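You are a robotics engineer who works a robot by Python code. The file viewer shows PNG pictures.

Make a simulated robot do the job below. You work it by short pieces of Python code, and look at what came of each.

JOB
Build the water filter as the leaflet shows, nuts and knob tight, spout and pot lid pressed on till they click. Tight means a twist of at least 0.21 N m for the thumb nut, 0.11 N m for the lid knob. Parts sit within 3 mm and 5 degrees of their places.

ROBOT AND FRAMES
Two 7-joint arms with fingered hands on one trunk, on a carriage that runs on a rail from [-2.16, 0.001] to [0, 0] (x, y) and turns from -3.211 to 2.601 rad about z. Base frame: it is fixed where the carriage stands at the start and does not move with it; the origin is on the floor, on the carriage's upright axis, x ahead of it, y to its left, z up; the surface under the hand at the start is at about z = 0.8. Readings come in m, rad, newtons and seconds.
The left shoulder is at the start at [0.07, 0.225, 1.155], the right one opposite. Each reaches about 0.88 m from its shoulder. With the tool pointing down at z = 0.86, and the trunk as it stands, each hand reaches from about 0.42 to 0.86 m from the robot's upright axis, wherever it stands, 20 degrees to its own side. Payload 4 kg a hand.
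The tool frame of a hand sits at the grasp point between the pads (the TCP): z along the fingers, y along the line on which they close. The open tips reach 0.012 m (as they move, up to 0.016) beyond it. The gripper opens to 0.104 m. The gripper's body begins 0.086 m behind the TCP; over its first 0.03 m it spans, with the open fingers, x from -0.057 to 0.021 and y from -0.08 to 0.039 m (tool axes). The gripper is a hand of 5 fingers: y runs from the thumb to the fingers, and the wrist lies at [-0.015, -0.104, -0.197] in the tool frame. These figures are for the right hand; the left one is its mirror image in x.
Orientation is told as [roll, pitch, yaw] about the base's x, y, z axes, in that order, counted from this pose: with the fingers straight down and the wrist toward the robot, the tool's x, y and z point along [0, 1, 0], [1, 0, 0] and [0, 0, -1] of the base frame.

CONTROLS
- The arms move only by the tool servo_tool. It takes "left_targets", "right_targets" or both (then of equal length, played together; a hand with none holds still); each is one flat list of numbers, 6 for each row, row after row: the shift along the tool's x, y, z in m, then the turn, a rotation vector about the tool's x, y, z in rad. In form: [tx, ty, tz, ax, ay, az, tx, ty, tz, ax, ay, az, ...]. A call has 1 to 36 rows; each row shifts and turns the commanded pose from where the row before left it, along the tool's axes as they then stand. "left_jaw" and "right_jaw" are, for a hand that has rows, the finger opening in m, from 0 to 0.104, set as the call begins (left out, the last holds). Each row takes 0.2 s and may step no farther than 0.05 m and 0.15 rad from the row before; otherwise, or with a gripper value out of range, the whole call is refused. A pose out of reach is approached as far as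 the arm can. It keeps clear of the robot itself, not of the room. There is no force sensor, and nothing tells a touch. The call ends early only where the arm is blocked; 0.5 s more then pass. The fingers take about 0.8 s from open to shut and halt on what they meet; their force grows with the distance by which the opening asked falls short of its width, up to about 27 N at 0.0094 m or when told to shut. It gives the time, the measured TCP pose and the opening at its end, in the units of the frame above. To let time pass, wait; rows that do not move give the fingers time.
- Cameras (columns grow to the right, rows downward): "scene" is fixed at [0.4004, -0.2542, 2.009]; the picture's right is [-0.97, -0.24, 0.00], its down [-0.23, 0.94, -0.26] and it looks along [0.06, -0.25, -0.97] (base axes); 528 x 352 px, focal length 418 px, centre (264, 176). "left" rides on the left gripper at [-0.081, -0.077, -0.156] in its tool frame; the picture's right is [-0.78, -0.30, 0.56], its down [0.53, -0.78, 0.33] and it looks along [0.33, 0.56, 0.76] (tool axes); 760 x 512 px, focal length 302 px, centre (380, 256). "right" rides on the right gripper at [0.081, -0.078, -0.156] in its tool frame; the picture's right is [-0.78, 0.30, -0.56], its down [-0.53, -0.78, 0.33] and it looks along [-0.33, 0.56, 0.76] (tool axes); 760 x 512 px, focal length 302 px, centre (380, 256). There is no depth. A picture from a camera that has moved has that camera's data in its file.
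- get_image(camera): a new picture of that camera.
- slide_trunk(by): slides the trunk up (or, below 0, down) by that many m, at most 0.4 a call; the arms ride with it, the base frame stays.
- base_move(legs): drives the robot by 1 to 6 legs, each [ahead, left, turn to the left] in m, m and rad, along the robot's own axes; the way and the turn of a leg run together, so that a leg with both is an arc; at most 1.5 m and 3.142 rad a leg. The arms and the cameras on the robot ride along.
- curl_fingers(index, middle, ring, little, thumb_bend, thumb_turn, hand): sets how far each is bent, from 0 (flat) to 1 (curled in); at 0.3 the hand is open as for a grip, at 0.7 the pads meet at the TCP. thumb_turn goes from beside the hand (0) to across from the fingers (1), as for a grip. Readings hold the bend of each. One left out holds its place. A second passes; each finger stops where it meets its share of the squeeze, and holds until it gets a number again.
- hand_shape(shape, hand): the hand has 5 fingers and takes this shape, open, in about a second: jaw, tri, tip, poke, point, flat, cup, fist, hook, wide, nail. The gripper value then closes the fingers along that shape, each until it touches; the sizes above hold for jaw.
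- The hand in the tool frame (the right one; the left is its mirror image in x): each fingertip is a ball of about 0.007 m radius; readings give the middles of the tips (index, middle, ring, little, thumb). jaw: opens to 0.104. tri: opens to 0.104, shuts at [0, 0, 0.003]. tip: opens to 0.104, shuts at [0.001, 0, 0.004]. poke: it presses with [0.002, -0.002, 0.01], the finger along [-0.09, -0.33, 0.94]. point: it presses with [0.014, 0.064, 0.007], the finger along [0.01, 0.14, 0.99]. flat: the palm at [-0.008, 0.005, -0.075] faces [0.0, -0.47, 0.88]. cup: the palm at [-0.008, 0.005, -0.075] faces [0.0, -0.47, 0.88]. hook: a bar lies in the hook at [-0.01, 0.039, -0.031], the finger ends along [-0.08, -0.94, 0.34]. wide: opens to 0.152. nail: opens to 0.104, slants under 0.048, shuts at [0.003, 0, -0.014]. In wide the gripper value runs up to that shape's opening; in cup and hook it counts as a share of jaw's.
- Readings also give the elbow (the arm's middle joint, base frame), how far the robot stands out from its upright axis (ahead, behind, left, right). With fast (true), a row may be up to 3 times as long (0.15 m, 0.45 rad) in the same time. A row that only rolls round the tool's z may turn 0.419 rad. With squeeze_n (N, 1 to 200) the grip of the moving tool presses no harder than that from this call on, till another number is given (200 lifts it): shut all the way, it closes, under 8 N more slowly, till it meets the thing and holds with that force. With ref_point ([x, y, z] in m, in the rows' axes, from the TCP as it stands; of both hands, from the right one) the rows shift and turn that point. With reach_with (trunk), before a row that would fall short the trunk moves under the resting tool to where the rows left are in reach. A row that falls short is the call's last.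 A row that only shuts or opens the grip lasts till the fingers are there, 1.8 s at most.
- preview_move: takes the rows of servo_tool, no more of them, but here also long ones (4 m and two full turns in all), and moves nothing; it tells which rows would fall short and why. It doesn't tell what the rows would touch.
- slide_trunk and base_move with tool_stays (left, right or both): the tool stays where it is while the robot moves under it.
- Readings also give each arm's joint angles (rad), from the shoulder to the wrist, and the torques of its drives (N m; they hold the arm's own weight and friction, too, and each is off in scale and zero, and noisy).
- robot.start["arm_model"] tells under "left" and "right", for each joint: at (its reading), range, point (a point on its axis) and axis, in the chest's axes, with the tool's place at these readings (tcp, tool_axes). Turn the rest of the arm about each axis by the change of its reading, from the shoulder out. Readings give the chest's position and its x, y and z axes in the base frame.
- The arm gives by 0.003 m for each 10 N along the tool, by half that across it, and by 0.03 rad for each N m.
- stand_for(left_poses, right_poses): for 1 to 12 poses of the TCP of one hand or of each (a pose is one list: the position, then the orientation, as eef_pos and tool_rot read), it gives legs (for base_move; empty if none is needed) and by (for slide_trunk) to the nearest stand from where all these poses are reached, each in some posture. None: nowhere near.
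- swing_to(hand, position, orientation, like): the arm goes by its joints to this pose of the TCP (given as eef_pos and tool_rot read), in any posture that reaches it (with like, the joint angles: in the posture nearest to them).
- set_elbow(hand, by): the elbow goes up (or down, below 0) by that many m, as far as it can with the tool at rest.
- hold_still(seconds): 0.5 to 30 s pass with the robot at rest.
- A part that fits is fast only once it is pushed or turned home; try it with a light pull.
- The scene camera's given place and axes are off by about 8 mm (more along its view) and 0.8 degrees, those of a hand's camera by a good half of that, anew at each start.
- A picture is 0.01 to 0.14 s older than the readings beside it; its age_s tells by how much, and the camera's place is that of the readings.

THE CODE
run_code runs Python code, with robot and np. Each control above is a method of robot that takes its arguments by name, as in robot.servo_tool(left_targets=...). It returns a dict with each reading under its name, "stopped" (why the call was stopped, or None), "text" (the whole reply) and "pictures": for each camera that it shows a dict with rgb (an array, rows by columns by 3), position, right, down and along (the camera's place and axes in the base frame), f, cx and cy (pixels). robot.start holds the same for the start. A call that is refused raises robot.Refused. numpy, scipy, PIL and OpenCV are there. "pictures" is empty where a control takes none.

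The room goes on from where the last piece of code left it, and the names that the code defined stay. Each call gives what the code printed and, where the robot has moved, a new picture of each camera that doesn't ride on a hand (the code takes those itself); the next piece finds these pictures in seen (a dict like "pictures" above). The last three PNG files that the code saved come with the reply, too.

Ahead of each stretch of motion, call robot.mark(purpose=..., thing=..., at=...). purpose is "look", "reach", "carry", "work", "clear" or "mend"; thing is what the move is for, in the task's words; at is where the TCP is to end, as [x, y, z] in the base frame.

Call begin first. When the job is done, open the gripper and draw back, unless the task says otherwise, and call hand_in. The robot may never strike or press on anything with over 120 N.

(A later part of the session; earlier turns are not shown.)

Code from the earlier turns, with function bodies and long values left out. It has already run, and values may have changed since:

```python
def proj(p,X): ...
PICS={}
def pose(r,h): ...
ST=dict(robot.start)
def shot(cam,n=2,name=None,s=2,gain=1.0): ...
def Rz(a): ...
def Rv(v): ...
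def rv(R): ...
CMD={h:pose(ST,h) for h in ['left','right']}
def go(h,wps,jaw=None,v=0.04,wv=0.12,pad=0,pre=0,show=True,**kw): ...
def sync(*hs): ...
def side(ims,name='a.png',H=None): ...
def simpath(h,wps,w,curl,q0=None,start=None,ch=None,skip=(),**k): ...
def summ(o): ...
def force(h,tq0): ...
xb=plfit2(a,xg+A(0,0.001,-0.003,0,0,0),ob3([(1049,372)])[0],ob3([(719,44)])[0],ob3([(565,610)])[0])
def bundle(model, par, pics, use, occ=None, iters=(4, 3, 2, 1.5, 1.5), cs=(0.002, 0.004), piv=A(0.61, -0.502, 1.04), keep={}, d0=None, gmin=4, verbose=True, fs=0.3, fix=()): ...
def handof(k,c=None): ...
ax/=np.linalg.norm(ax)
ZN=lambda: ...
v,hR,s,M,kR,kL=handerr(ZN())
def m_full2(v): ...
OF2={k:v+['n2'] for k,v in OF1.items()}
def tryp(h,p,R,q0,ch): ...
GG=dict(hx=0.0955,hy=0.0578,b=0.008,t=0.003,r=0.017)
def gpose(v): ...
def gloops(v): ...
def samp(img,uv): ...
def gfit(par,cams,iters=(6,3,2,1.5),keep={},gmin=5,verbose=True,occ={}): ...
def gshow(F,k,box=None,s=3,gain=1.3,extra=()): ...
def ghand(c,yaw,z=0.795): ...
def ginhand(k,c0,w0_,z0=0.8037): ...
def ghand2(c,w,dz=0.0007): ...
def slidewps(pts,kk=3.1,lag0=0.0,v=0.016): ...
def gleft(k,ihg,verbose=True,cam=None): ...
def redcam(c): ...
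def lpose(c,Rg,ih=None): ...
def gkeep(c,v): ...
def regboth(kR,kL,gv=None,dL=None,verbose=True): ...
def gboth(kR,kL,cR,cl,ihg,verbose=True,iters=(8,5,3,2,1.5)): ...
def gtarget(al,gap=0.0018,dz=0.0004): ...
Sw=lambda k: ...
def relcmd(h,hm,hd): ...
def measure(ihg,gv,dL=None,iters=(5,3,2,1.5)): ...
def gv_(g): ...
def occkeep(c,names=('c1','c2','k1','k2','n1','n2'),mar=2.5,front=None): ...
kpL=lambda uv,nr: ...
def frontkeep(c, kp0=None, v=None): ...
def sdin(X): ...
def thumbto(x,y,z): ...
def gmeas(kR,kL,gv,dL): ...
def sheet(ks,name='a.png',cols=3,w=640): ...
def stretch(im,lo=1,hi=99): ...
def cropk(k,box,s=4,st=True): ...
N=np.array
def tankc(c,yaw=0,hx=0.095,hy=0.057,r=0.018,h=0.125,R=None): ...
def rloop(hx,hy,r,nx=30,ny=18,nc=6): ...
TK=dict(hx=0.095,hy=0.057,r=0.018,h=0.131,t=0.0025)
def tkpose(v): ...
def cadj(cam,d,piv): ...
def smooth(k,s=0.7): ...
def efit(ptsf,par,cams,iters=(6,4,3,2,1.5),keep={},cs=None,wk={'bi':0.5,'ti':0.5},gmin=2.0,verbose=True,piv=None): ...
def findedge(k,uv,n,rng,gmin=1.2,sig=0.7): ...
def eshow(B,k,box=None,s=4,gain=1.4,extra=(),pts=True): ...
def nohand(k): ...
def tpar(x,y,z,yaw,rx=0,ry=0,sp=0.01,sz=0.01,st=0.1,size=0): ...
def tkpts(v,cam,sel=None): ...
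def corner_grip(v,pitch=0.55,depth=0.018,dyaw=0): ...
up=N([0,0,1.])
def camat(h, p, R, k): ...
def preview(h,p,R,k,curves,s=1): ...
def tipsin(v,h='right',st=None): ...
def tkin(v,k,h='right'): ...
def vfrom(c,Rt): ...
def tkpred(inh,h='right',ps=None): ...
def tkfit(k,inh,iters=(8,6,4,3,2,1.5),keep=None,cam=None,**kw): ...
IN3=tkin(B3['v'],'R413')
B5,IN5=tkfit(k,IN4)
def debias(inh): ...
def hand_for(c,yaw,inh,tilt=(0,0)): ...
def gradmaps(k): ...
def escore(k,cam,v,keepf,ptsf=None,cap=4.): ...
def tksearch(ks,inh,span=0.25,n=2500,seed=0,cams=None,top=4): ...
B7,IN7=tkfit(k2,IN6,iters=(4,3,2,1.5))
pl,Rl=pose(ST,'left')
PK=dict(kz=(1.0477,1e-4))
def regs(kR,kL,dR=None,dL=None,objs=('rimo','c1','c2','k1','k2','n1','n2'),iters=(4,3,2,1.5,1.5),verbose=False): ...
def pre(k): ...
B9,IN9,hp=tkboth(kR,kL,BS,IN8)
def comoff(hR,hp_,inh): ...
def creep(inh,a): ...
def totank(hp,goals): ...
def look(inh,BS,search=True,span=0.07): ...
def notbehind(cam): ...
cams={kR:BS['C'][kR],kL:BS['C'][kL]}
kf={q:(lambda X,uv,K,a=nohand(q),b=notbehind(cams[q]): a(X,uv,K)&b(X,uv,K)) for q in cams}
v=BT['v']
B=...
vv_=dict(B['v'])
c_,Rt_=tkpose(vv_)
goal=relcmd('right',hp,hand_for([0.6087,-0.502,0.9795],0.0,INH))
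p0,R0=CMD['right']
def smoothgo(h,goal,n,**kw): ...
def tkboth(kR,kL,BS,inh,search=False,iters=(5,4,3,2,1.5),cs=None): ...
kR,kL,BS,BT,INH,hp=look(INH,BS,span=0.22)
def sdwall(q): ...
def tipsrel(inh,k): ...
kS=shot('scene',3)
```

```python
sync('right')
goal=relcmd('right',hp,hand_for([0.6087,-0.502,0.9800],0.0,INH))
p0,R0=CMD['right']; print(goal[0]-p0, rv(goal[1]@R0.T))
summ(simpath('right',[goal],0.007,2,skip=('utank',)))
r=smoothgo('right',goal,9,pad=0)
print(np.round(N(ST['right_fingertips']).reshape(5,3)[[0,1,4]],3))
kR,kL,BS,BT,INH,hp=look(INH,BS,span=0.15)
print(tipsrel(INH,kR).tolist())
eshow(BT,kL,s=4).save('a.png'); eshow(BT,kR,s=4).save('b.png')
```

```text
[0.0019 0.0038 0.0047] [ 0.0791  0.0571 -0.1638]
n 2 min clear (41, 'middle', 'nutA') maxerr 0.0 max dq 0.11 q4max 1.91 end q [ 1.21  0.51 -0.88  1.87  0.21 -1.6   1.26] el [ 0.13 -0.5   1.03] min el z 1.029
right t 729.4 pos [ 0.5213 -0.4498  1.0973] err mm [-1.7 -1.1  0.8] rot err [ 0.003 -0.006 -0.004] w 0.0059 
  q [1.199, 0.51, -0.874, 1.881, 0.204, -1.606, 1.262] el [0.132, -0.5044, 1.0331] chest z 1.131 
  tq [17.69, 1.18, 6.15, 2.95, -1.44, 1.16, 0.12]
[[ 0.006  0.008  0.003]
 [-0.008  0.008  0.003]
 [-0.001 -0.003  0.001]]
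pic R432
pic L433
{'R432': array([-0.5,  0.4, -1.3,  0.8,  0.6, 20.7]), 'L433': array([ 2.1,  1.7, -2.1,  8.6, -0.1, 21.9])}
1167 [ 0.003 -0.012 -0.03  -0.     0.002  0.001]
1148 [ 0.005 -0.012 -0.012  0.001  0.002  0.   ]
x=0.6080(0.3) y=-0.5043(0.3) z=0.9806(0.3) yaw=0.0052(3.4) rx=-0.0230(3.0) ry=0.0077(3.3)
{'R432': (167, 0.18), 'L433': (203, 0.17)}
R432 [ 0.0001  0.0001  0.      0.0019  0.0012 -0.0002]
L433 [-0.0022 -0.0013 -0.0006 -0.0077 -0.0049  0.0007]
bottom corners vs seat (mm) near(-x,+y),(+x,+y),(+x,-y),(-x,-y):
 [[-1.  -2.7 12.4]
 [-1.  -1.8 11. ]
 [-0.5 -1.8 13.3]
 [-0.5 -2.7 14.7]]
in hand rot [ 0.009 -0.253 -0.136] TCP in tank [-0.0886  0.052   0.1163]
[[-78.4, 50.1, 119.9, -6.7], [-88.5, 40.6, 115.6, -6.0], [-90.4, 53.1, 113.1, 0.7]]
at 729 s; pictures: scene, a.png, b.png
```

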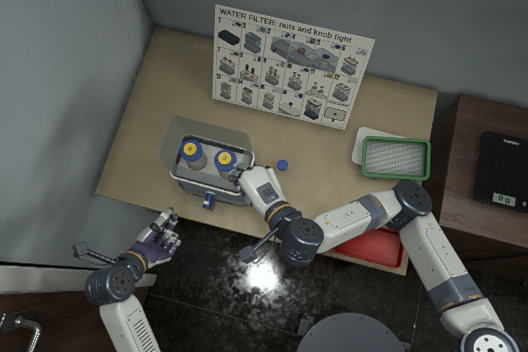

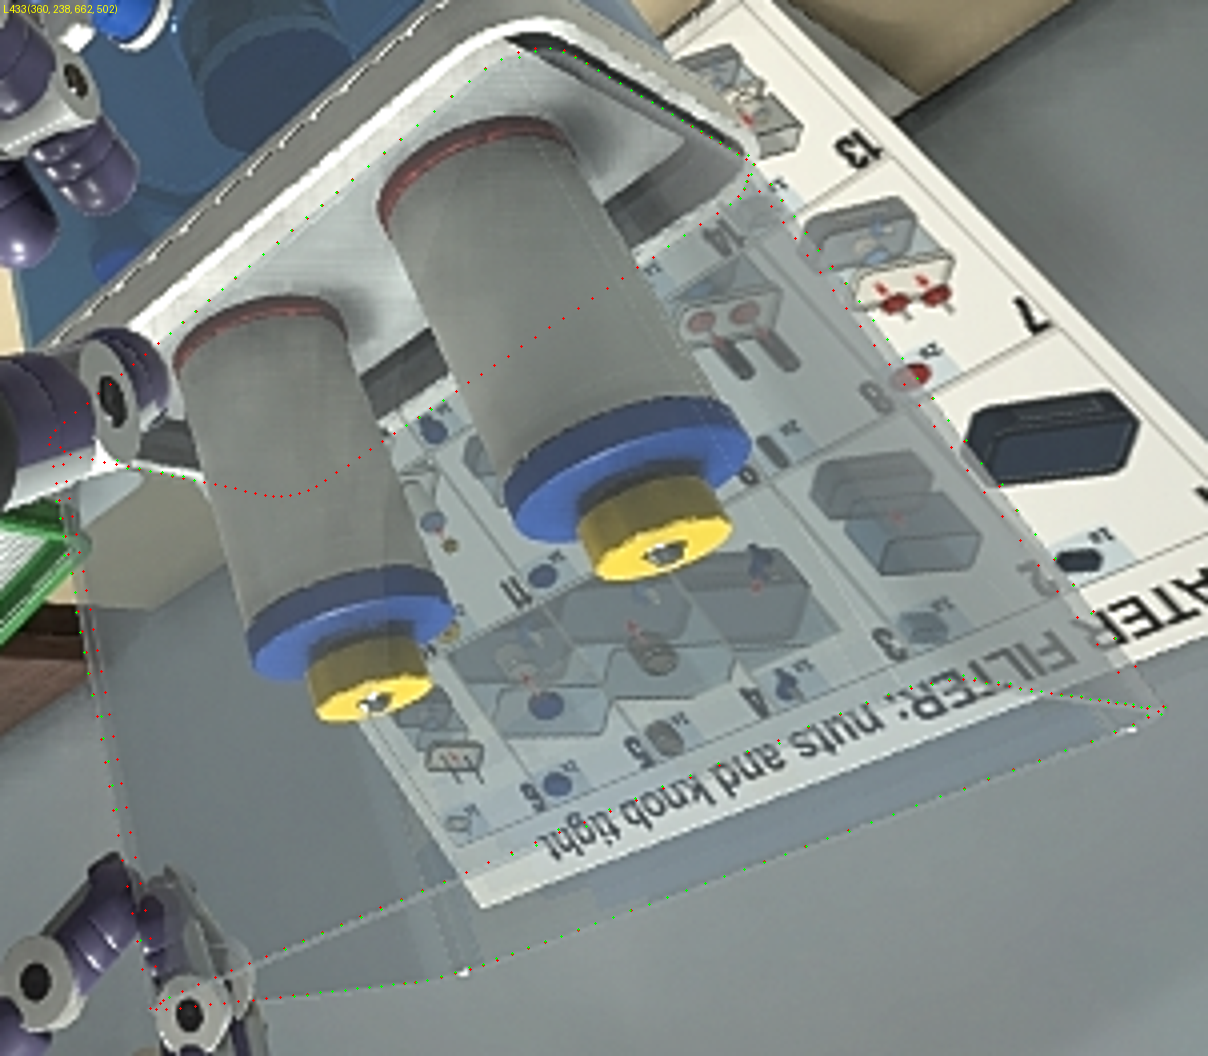

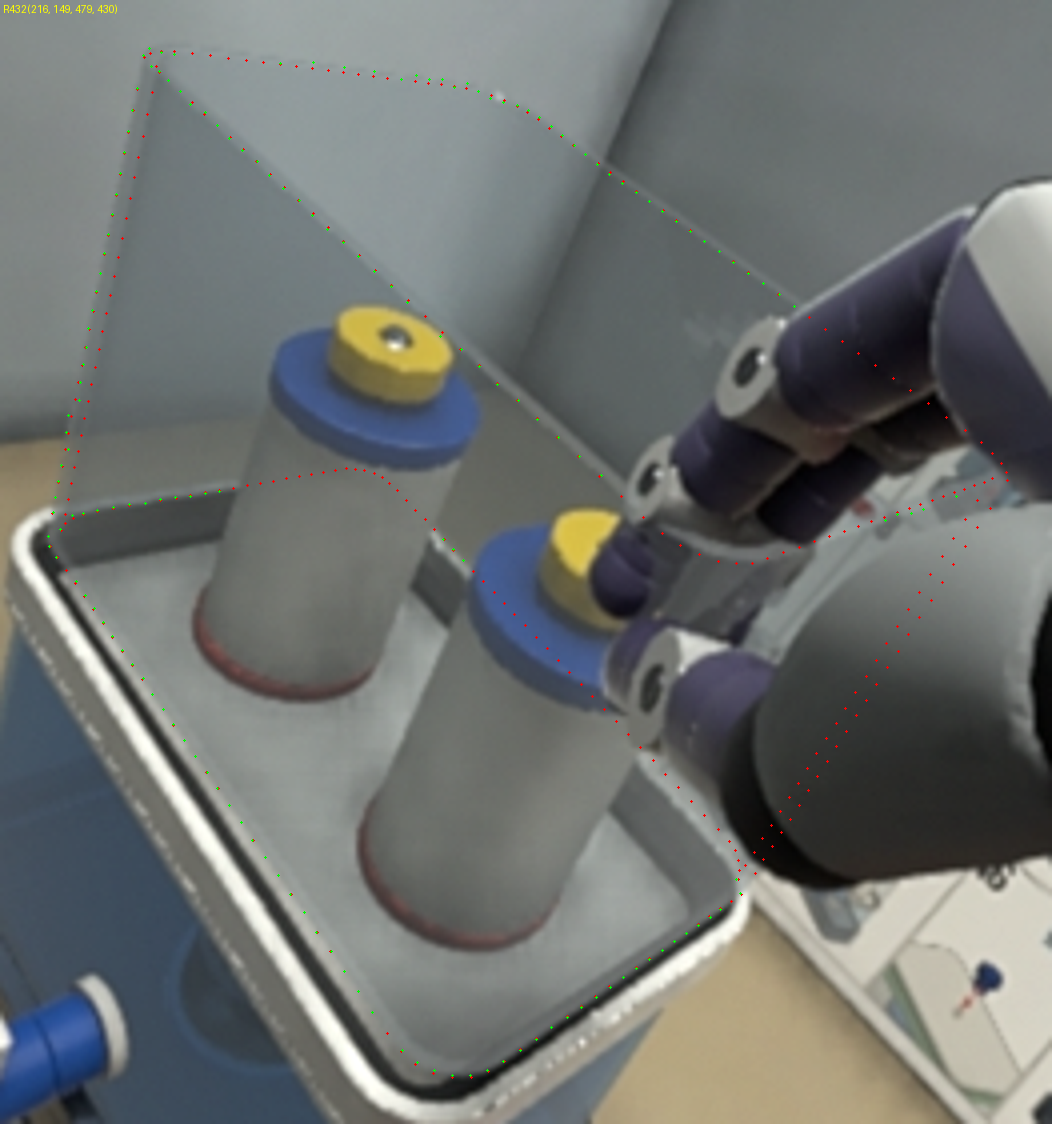

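```python
vv_=dict(BT['v']); vv_['x']+=0.001; vv_['y']+=0.0006; vv_['rx']+=0.004; vv_['ry']+=0.002
c_,Rt_=tkpose(vv_); INH2=(hp[1].T@(c_-hp[0]),hp[1].T@Rt_)
p0,R0=CMD['right']; pm,Rm=pose(ST,'right')
g1=relcmd('right',hp,hand_for([0.6087,-0.502,0.9785],0.0,INH2)); g2=relcmd('right',hp,hand_for([0.6087,-0.502,0.9690],0.0,INH2))
print(g1[0]-p0, rv(g1[1]@R0.T), g2[0]-p0)
tq_=N(ST['right_joint torques'])
r=go('right',[(g1[0],g1[1],0.002,0.008),(g2[0],g2[1],0.003,0.008)],pad=0)
print(np.round(N(ST['right_fingertips']).reshape(5,3)[[0,1,4]],3))
kR,kL,BS,BT,INH,hp=look(INH,BS,span=0.06)
print(tipsrel(INH,kR).tolist())
eshow(BT,kL,s=4).save('a.png'); eshow(BT,kR,s=4).save('b.png')
```

```text
[-0.0011 -0.0001 -0.002 ] [ 0.0188 -0.01   -0.0053] [-0.0012 -0.0001 -0.0115]
right t 731.0 pos [ 0.5189 -0.4472  1.0937] err mm [-2.9  1.6  8.7] rot err [-0.007 -0.004 -0.004] w 0.0043 
  q [1.18, 0.511, -0.869, 1.89, 0.194, -1.604, 1.276] el [0.1279, -0.5038, 1.0241] chest z 1.131 
  tq [12.34, 1.36, 3.05, 1.62, 0.03, 0.31, 0.11]
[[ 0.008  0.009  0.003]
 [-0.009  0.009  0.003]
 [-0.002 -0.002  0.   ]]
pic R434
pic L435
{'R434': array([-0.3,  0.5, -0.8,  0.1,  2.1, 20.7]), 'L435': array([ 0.9,  2.1, -0.2,  5.6, -0.1, 22.6])}
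1240 [ 0.007 -0.004 -0.018  0.002  0.002  0.001]
1234 [ 0.012  0.007 -0.042 -0.001  0.002 -0.   ]
x=0.6075(0.4) y=-0.5019(0.4) z=0.9772(0.3) yaw=0.0360(3.7) rx=-0.0221(3.3) ry=0.0028(3.4)
{'R434': (160, 0.52), 'L435': (200, 0.21)}
R434 [ 0.0001  0.     -0.     -0.0001  0.0023  0.0005]
L435 [-0.0021 -0.0004  0.0002  0.0002 -0.0092 -0.0022]
bottom corners vs seat (mm) near(-x,+y),(+x,+y),(+x,-y),(-x,-y):
 [[-2.9 -3.1  8.5]
 [-3.   3.2  8. ]
 [ 0.6  3.3 10.2]
 [ 0.7 -3.1 10.7]]
in hand rot [ 0.007 -0.241 -0.173] TCP in tank [-0.0882  0.0529  0.1157]
[[-76.6, 50.6, 119.8, -6.2], [-88.5, 40.2, 115.0, -6.0], [-90.8, 52.9, 113.7, 0.9]]
at 731 s; pictures: scene, a.png, b.png
```

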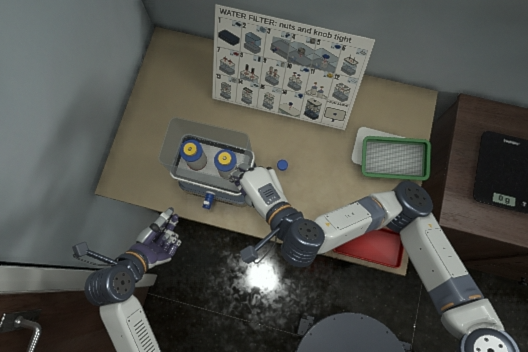

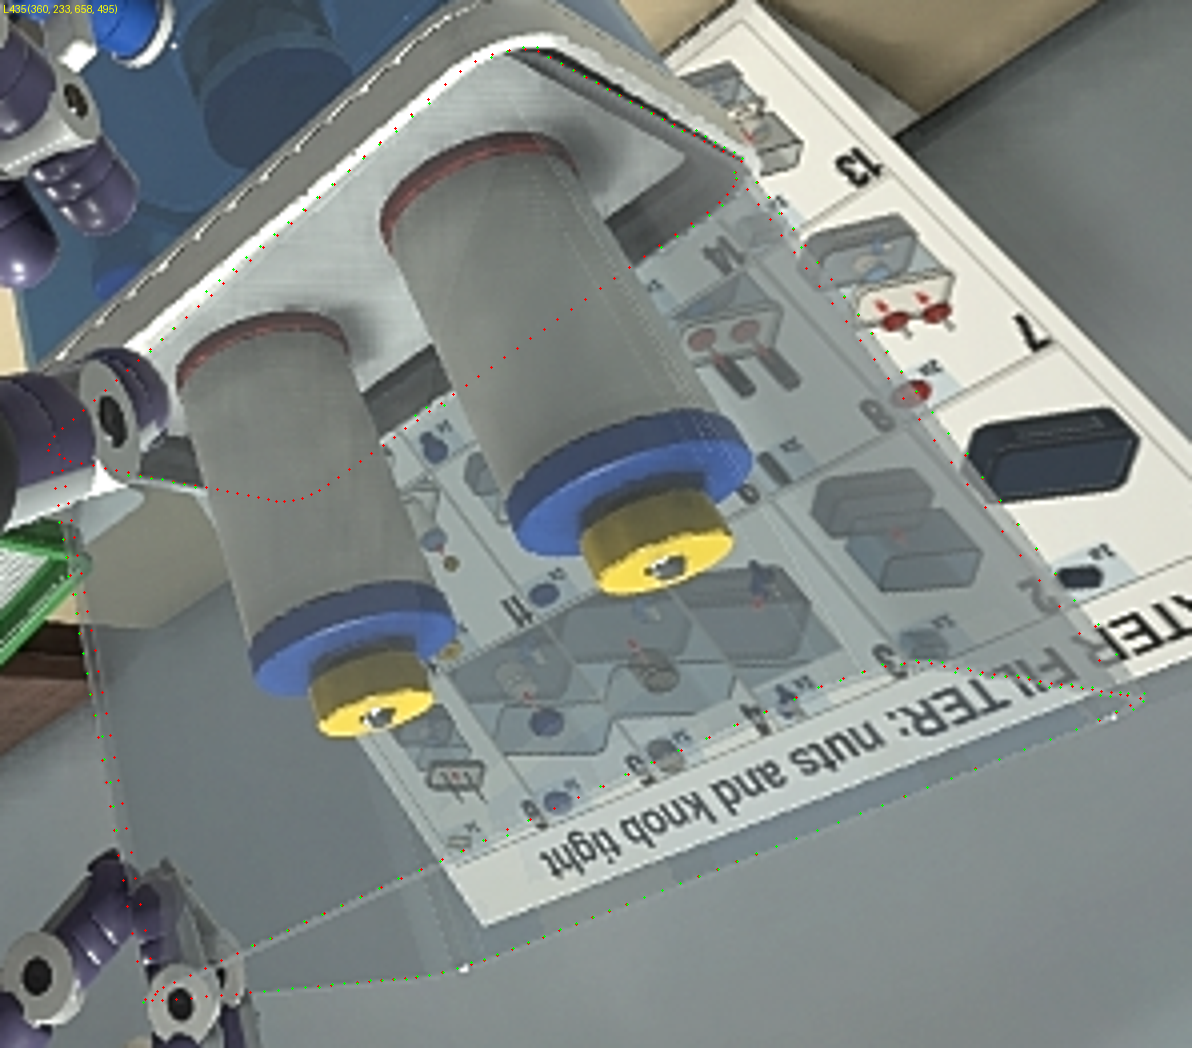

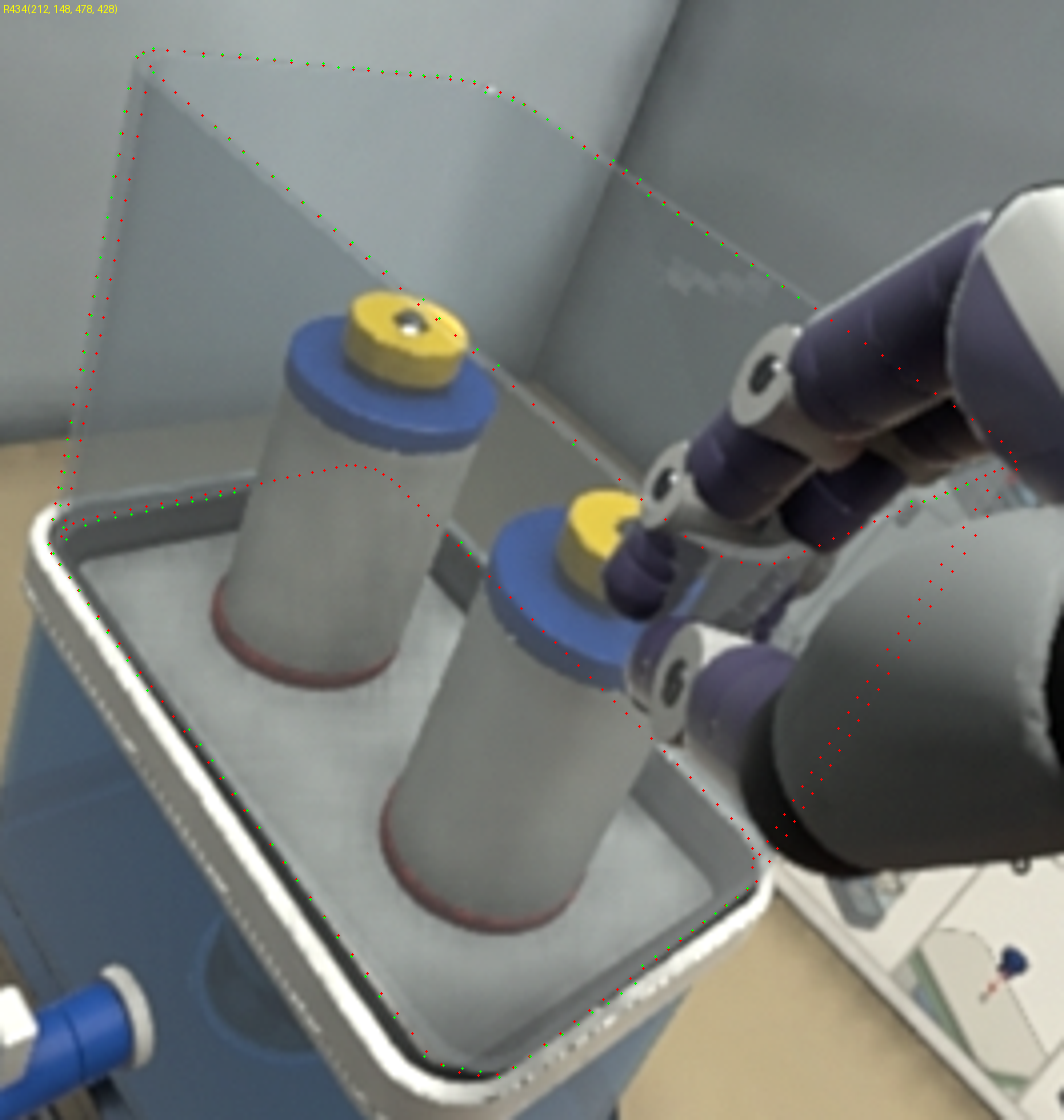

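```python
des1=hand_for([0.6087,-0.502,0.9785],0.0,INH2); des2=hand_for([0.6087,-0.502,0.9690],0.0,INH2)
print('hand vs wanted',np.round((hp[0]-des2[0])*1e3,1),np.round(rv(hp[1]@des2[1].T),4), force('right',tq_))
MW=Rz(-0.022)
def cmd_of(des,ref=(des1,g1)):
    (dp,dR),(cp_,cR_)=ref; return cp_+MW@(des[0]-dp), MW@des[1]@dR.T@MW.T@cR_
vv_=dict(BT['v']); vv_['x']+=0.001; vv_['y']+=0.0003; vv_['ry']+=0.003
c_,Rt_=tkpose(vv_); INH3=(hp[1].T@(c_-hp[0]),hp[1].T@Rt_)
des3=hand_for([0.6092,-0.5025,0.9790],-0.008,INH3); g3=cmd_of(des3)
print(g3[0]-CMD['right'][0],rv(g3[1]@CMD['right'][1].T))
p0,R0=CMD['right']
robot.mark(purpose='mend',thing='upper tank',at=[round(float(x),3) for x in g2[0]])
r=go('right',[(N([p0[0],p0[1],g3[0][2]]),R0,0.004),(g3[0],g3[1],0.002,0.012)],pad=0,squeeze_n=18,jaw=0.0)
print(np.round(N(ST['right_fingertips']).reshape(5,3)[[0,1,4]],3))
kR,kL,BS,BT,INH,hp=look(INH,BS,span=0.1)
print(tipsrel(INH,kR).tolist())
eshow(BT,kL,s=4).save('a.png'); eshow(BT,kR,s=4).save('b.png')
```

```text
hand vs wanted [-1.2  0.4  7.1] [-0.007   0.0035 -0.0012] [ 0.1891 -0.373   8.6992]
[0.0012 0.0009 0.0096] [ 0.0152 -0.0022 -0.0452]
right t 732.7 pos [ 0.5207 -0.4473  1.096 ] err mm [-2.3  0.6  1.4] rot err [ 0.005 -0.004 -0.005] w 0.0035 
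  q [1.201, 0.487, -0.878, 1.871, 0.185, -1.653, 1.311] el [0.1402, -0.4972, 1.0359] chest z 1.1324 
  tq [18.7, 1.16, 5.87, 2.71, -1.46, 1.06, 0.15]
[[ 0.008  0.009  0.003]
 [-0.009  0.008  0.004]
 [-0.002 -0.003  0.001]]
pic R436
pic L437
{'R436': array([ 1.3,  0.4, -1.4,  1. ,  0.6, 20.6]), 'L437': array([ 1.4,  1.4, -0.4,  6.3,  1. , 18.8])}
1229 [0.009 0.001 0.02  0.001 0.001 0.002]
1225 [ 0.006 -0.012  0.027  0.003 -0.001  0.   ]
x=0.6076(0.3) y=-0.5017(0.3) z=0.9784(0.3) yaw=-0.0249(3.4) rx=0.0221(3.1) ry=0.0029(3.2)
{'R436': (166, 0.33), 'L437': (206, 0.18)}
R436 [ 0.0001  0.      0.      0.     -0.0004  0.    ]
L437 [-0.0022 -0.0009 -0.0002 -0.0001  0.0016 -0.0002]
bottom corners vs seat (mm) near(-x,+y),(+x,+y),(+x,-y),(-x,-y):
 [[ 0.1  2.5 12. ]
 [ 0.1 -1.9 11.5]
 [-2.4 -1.8  9.3]
 [-2.4  2.6  9.8]]
in hand rot [ 0.022 -0.24  -0.153] TCP in tank [-0.0894  0.0533  0.1152]
[[-77.7, 51.3, 119.4, -5.5], [-89.2, 40.7, 113.1, -5.3], [-91.6, 54.1, 112.0, 2.2]]
at 733 s; pictures: scene, a.png, b.png
```

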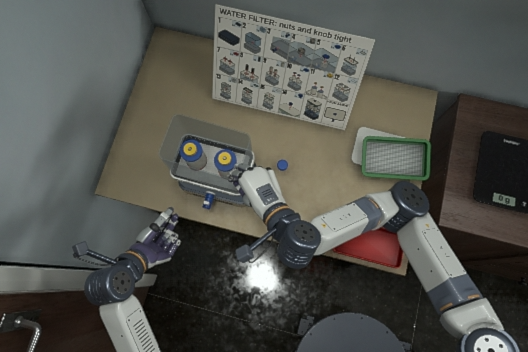

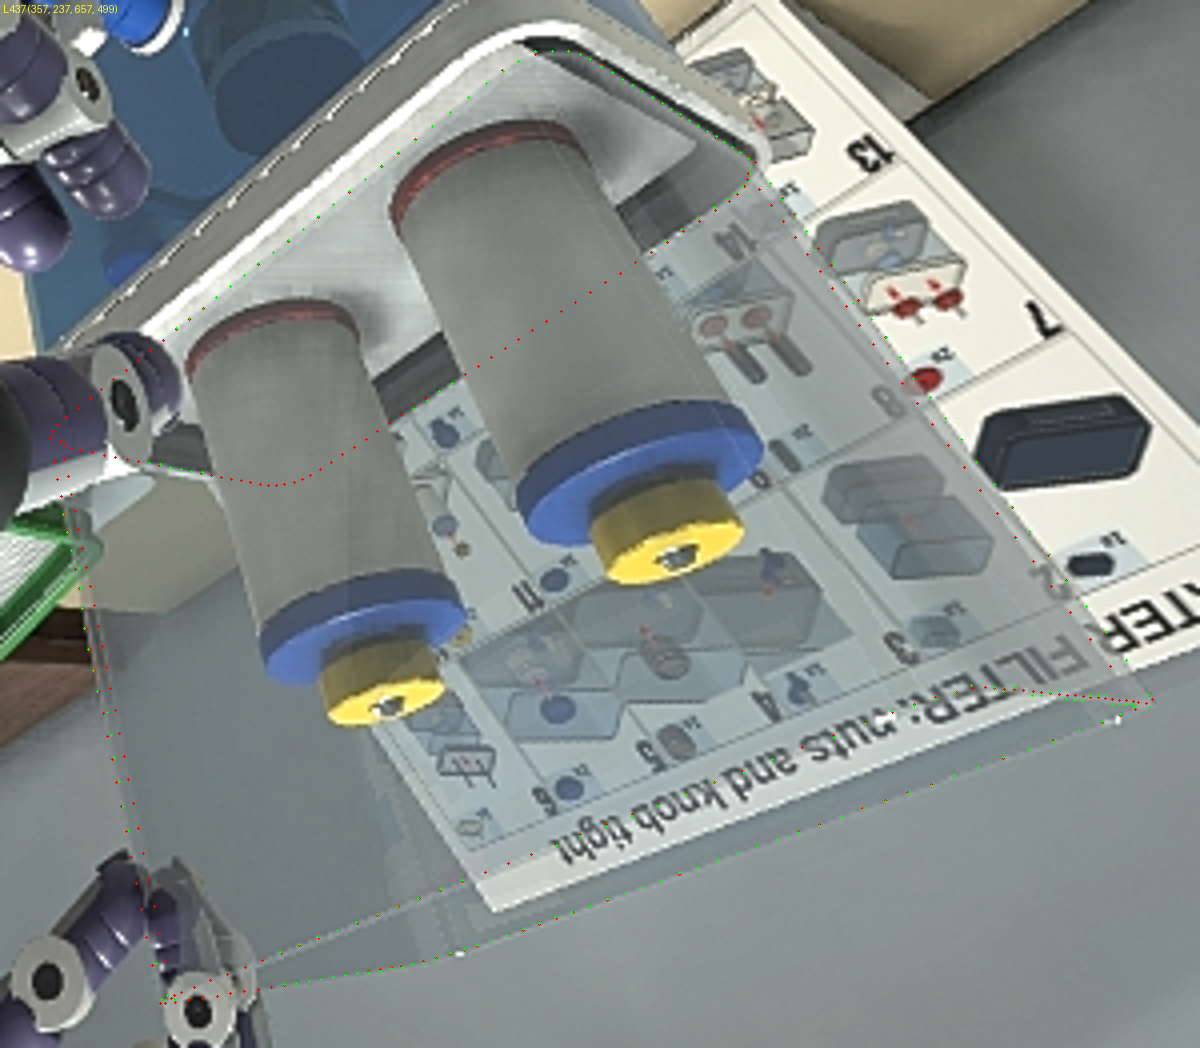

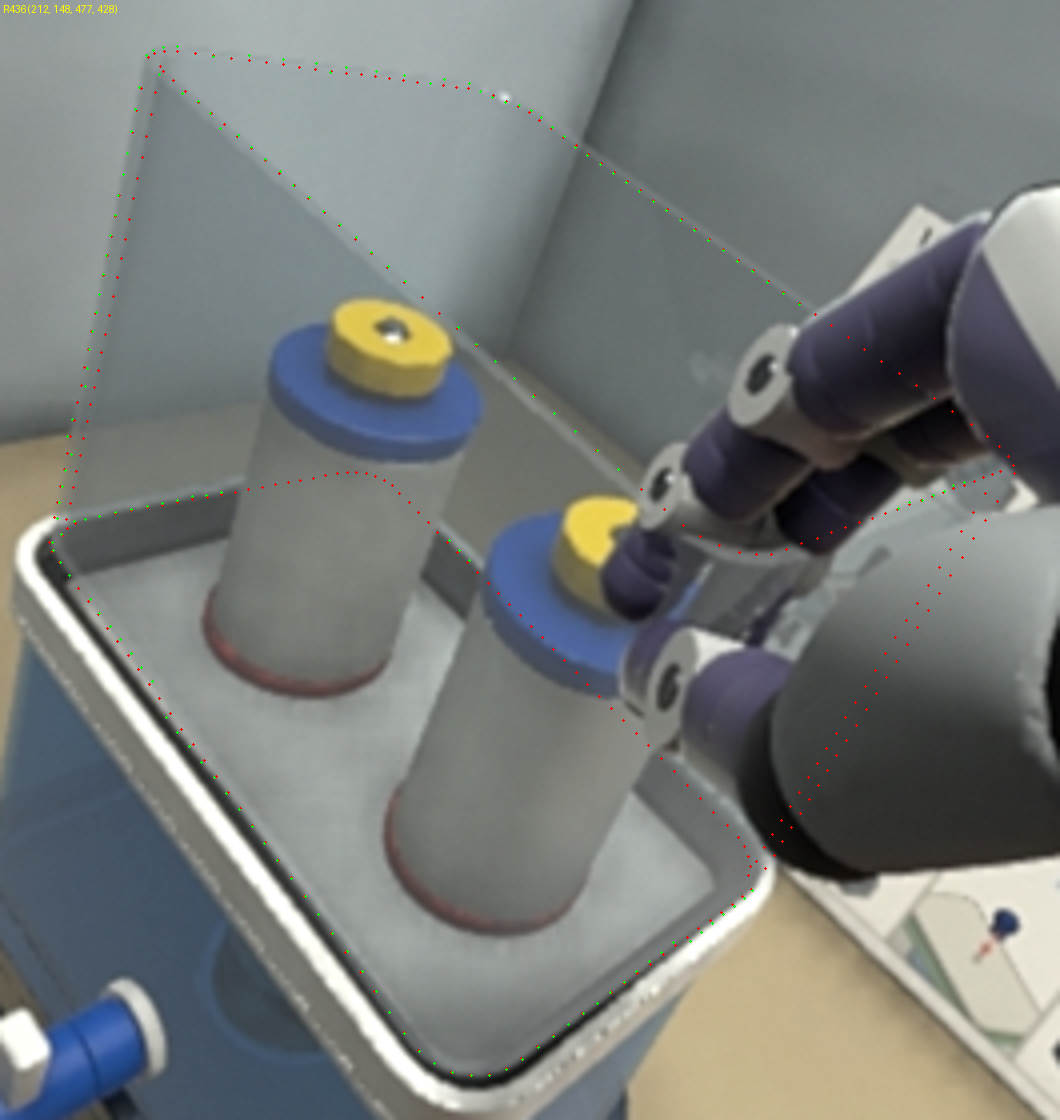

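```python
def tankmove(d=(0,0,0),rot=(0,0,0),about=None,base=None):
    p0,R0=base or CMD['right']; c=(pose(ST,'right')[0]+MW@(N([BT['v']['x'],BT['v']['y'],BT['v']['z']])-hp[0])) if about is None else about
    c=c+(p0-pose(ST,'right')[0]); M=Rv(N(rot,float)); return c+M@(p0-c)+N(d,float), M@R0
ga=tankmove((0.0002,-0.0002,0),(-0.008,0,0.021)); gb=(ga[0]-up*0.0055,ga[1])
print(ga[0]-CMD['right'][0])
tq_=N(ST['right_joint torques'])
r=go('right',[(ga[0],ga[1],0.002,0.008),(gb[0],gb[1],0.002,0.008)],pad=0)
print('F',force('right',tq_))
kR,kL,BS,BT,INH,hp=look(INH,BS,span=0.06)
print(tipsrel(INH,kR).tolist())
eshow(BT,kL,s=4).save('a.png'); eshow(BT,kR,s=4).save('b.png')
```

```text
[-0.0009 -0.0011 -0.0004]
right t 734.2 pos [ 0.5211 -0.4489  1.0896] err mm [-1.   0.1  0.9] rot err [ 0.003 -0.003 -0.007] w 0.0035 
  q [1.183, 0.503, -0.878, 1.881, 0.185, -1.625, 1.304] el [0.1319, -0.5019, 1.0285] chest z 1.1324 
  tq [17.89, 1.99, 6.07, 2.95, -1.38, 1.23, 0.12]
F [2.2278 0.2275 0.6225]
pic R438
pic L439
{'R438': array([-0.3,  0.6, -1.5, -0.2,  3.2, 20.8]), 'L439': array([ 1.5,  1.4, -0.4,  5.6,  0.7, 19.9])}
1230 [0.011 0.01  0.003 0.001 0.    0.002]
1218 [ 0.015  0.004  0.004  0.001 -0.     0.   ]
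x=0.6095(0.4) y=-0.5008(0.5) z=0.9720(0.4) yaw=0.0190(5.3) rx=0.0211(3.2) ry=-0.0015(3.4)
{'R438': (122, 0.26), 'L439': (162, 0.24)}
R438 [ 0.      0.0001  0.     -0.0001  0.0012  0.001 ]
L439 [-0.001  -0.0019 -0.0002  0.0003 -0.0047 -0.0041]
bottom corners vs seat (mm) near(-x,+y),(+x,+y),(+x,-y),(-x,-y):
 [[-0.1 -0.5  5.1]
 [-0.2  2.8  5.4]
 [ 1.7  2.9  3.2]
 [ 1.8 -0.5  3. ]]
in hand rot [ 0.027 -0.22  -0.169] TCP in tank [-0.089   0.0549  0.1163]
[[-77.4, 52.5, 120.4, -4.3], [-89.1, 40.9, 115.1, -5.4], [-89.9, 56.7, 114.4, 3.2]]
at 734 s; pictures: scene, a.png, b.png
```

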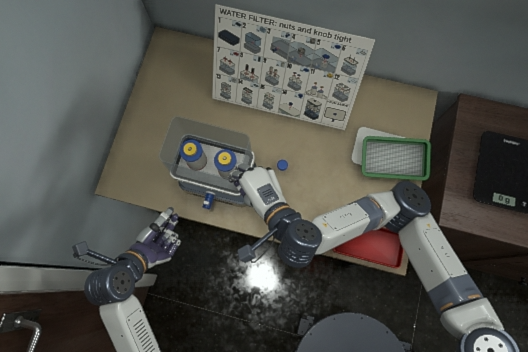

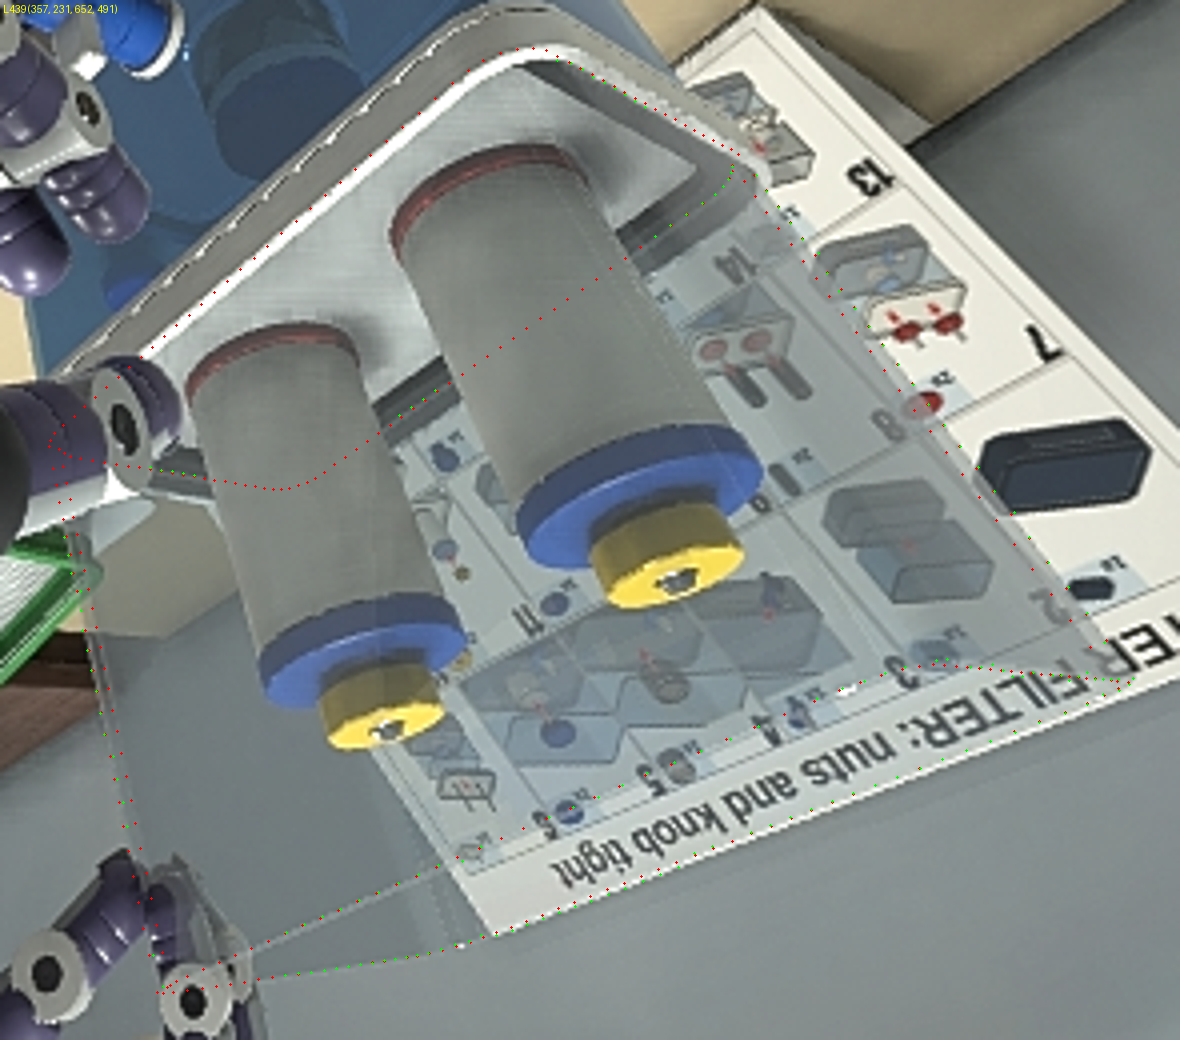

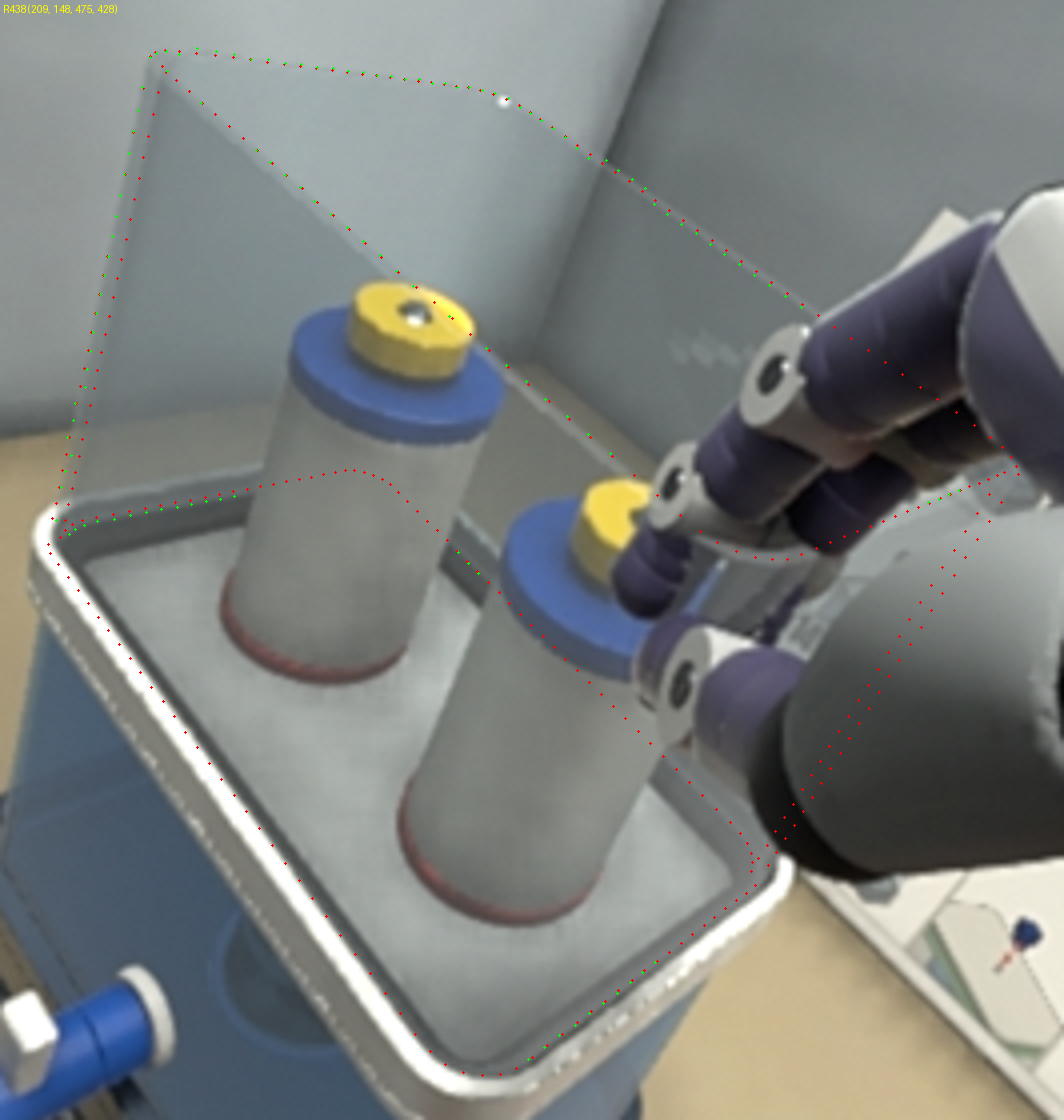

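```python
robot.mark(purpose='carry',thing='upper tank',at=[0.521,-0.447,1.084])
gc_=tankmove((0,0,-0.0052),(-0.016,0,-0.004))
r=go('right',[(gc_[0],gc_[1],0.002,0.008)],pad=0)
print('F',force('right',tq_))
robot.mark(purpose='clear',thing='upper tank',at=[0.51,-0.44,1.14])
r=go('right',[(gc_[0],gc_[1])],jaw=0.022,pad=3)
print(np.round(N(ST['right_fingertips']).reshape(5,3)[[0,1,4]],3))
kR,kL,BS,BT,INH,hp=look(INH,BS,span=0.05)
print(tipsrel(INH,kR).tolist())
eshow(BT,kL,s=4).save('a.png'); eshow(BT,kR,s=4).save('b.png')
```

```text
right t 735.3 pos [ 0.5195 -0.4454  1.0869] err mm [-2.8  1.3  4.3] rot err [ 0.003 -0.009 -0.005] w 0.0035 
  q [1.175, 0.503, -0.89, 1.892, 0.159, -1.621, 1.309] el [0.1306, -0.4996, 1.0277] chest z 1.1325 
  tq [15.55, 1.75, 4.43, 2.62, -0.64, 0.67, 0.04]
F [ 3.1553 -0.7531  4.5393]
right t 736.8 pos [ 0.5198 -0.4449  1.0838] err mm [-2.5  1.8  1.2] rot err [-0.002  0.    -0.004] w 0.0219 
  q [1.175, 0.501, -0.894, 1.888, 0.161, -1.623, 1.304] el [0.1331, -0.4997, 1.0298] chest z 1.1324 
  tq [16.81, 1.88, 5.42, 2.54, -0.87, 0.71, 0.02]
[[ 0.009  0.018  0.004]
 [-0.009  0.018  0.003]
 [ 0.001 -0.019  0.003]]
pic R440
pic L441
{'R440': array([ 0.1,  0.4, -2.5,  1.4,  2.7, 20.8]), 'L441': array([ 1.4,  1.4, -0.4,  6. ,  0.1, 20.6])}
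1219 [-0.003  0.001  0.005  0.001  0.001 -0.002]
1195 [-0.019  0.003 -0.005 -0.001  0.001 -0.002]
x=0.6084(0.7) y=-0.5012(0.6) z=0.9712(0.4) yaw=0.0208(6.4) rx=-0.0062(3.2) ry=-0.0035(3.3)
{'R440': (118, 0.25), 'L441': (177, 0.29)}
R440 [ 0.0001  0.     -0.      0.0004 -0.0001  0.0008]
L441 [-0.0019  0.      0.0009 -0.0016  0.0005 -0.0032]
bottom corners vs seat (mm) near(-x,+y),(+x,+y),(+x,-y),(-x,-y):
 [[-1.3 -1.1  2.7]
 [-1.3  2.6  3.4]
 [ 0.8  2.6  4. ]
 [ 0.8 -1.   3.4]]
in hand rot [ 0.019 -0.22  -0.173] TCP in tank [-0.0876  0.0546  0.1126]
[[-70.2, 46.4, 120.8, -10.4], [-83.9, 34.7, 116.4, -10.6], [-94.7, 68.0, 101.0, 15.3]]
at 737 s; pictures: scene, a.png, b.png
```

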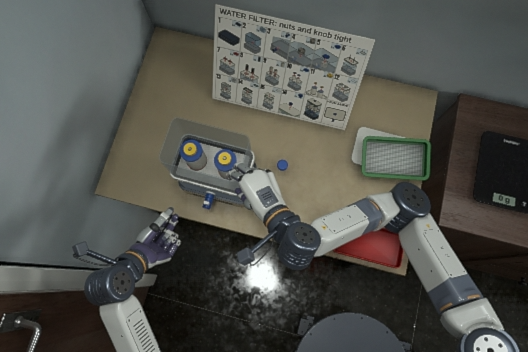

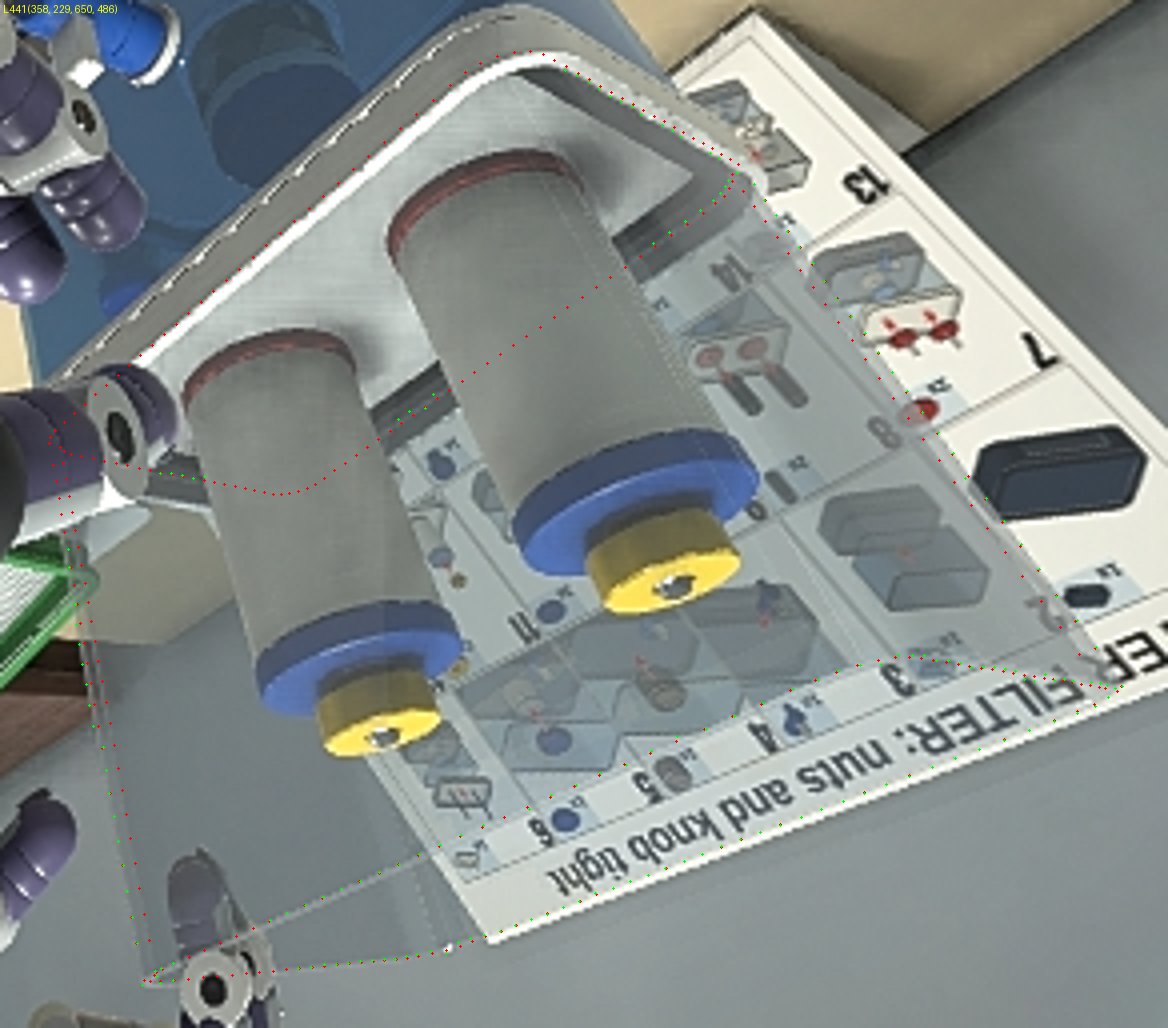

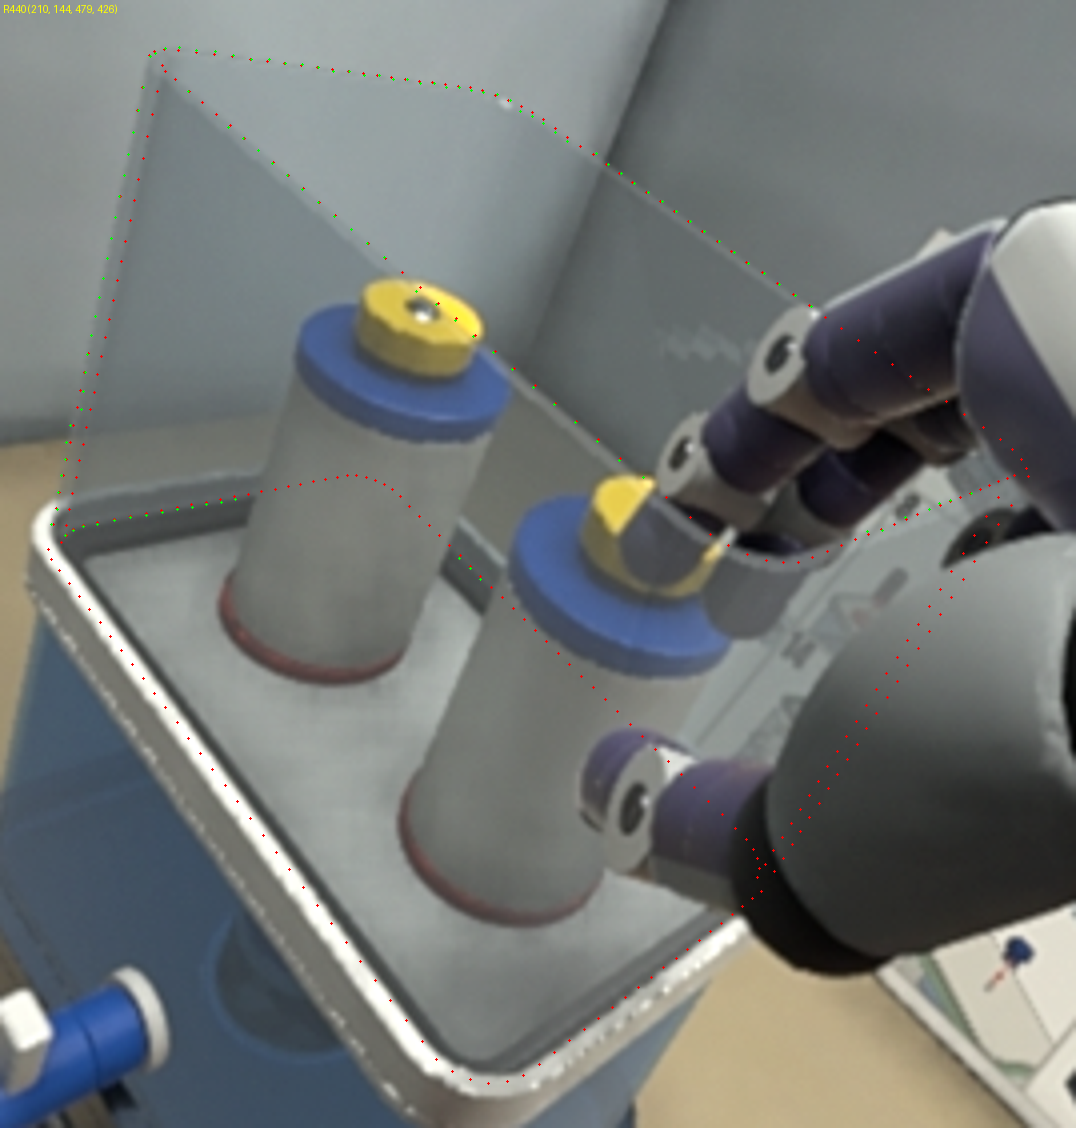

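```python
print(GG)
def prof_across(k,cam,P0,P1,dirv,s,n=40):
    # mean colour along a line P0..P1, shifted by s*dirv
    t=np.linspace(0,1,n)[:,None]; im=PICS[k]['rgb'].astype(float).mean(2); out=[]
    for a in s: uv=proj(cam,P0+(P1-P0)*t+a*dirv); out.append(samp(im,uv).mean())
    return N(out)
import matplotlib; matplotlib.use('Agg'); import matplotlib.pyplot as plt
fig,ax=plt.subplots(2,2,figsize=(16,11))
s=np.arange(-0.022,0.016,0.00025)
def pl(a,k,cam,P0,P1,lab):
    a.plot(s*1e3,prof_across(k,cam,N(P0),N(P1),up,s),label=lab); a.grid(True); a.legend()
BSl=bundle(m_full2,PK,['L410'],{'L410':['rimo','c1','c2','k1','k2','n1','n2']},OF2,d0={'L410':BS['ds'][kL]},cs=(0.004,0.015),verbose=False)
yb=-0.502-0.0545; xb=0.6087+0.0922
for k_,cam in [('L410',BSl['C']['L410']),(kL,BS['C'][kL])]:
    pl(ax[0,0],k_,cam,[0.665,yb,0.9678],[0.68,yb,0.9678],k_+' back wall +x end')
    pl(ax[0,1],k_,cam,[0.575,yb,0.9678],[0.588,yb,0.9678],k_+' back wall middle')
pl(ax[1,0],kR,BS['C'][kR],[xb,-0.468,0.9678],[xb,-0.495,0.9678],'R +x wall')
pl(ax[1,1],kR,BS['C'][kR],[0.645,yb,0.9678],[0.66,yb,0.9678],'R back wall')
plt.savefig('a.png',dpi=90); plt.close()
for q in (kR,kL): print(q,np.round(BS['C'][q]['position'],3))
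side([cropk('L410',(470,240,560,320),9),cropk(kL,(470,240,560,320),9)],'b.png',H=720)
```

```text
{'hx': 0.0956, 'hy': 0.0581, 'b': 0.008, 't': 0.0051, 'r': 0.0167}
Traceback (most recent call last):
  File "code407", line 8, in <module>
    import matplotlib; matplotlib.use('Agg'); import matplotlib.pyplot as plt
    ^^^^^^^^^^^^^^^^^
ModuleNotFoundError: No module named 'matplotlib'
at 737 s; pictures: none, as the robot has not moved
```

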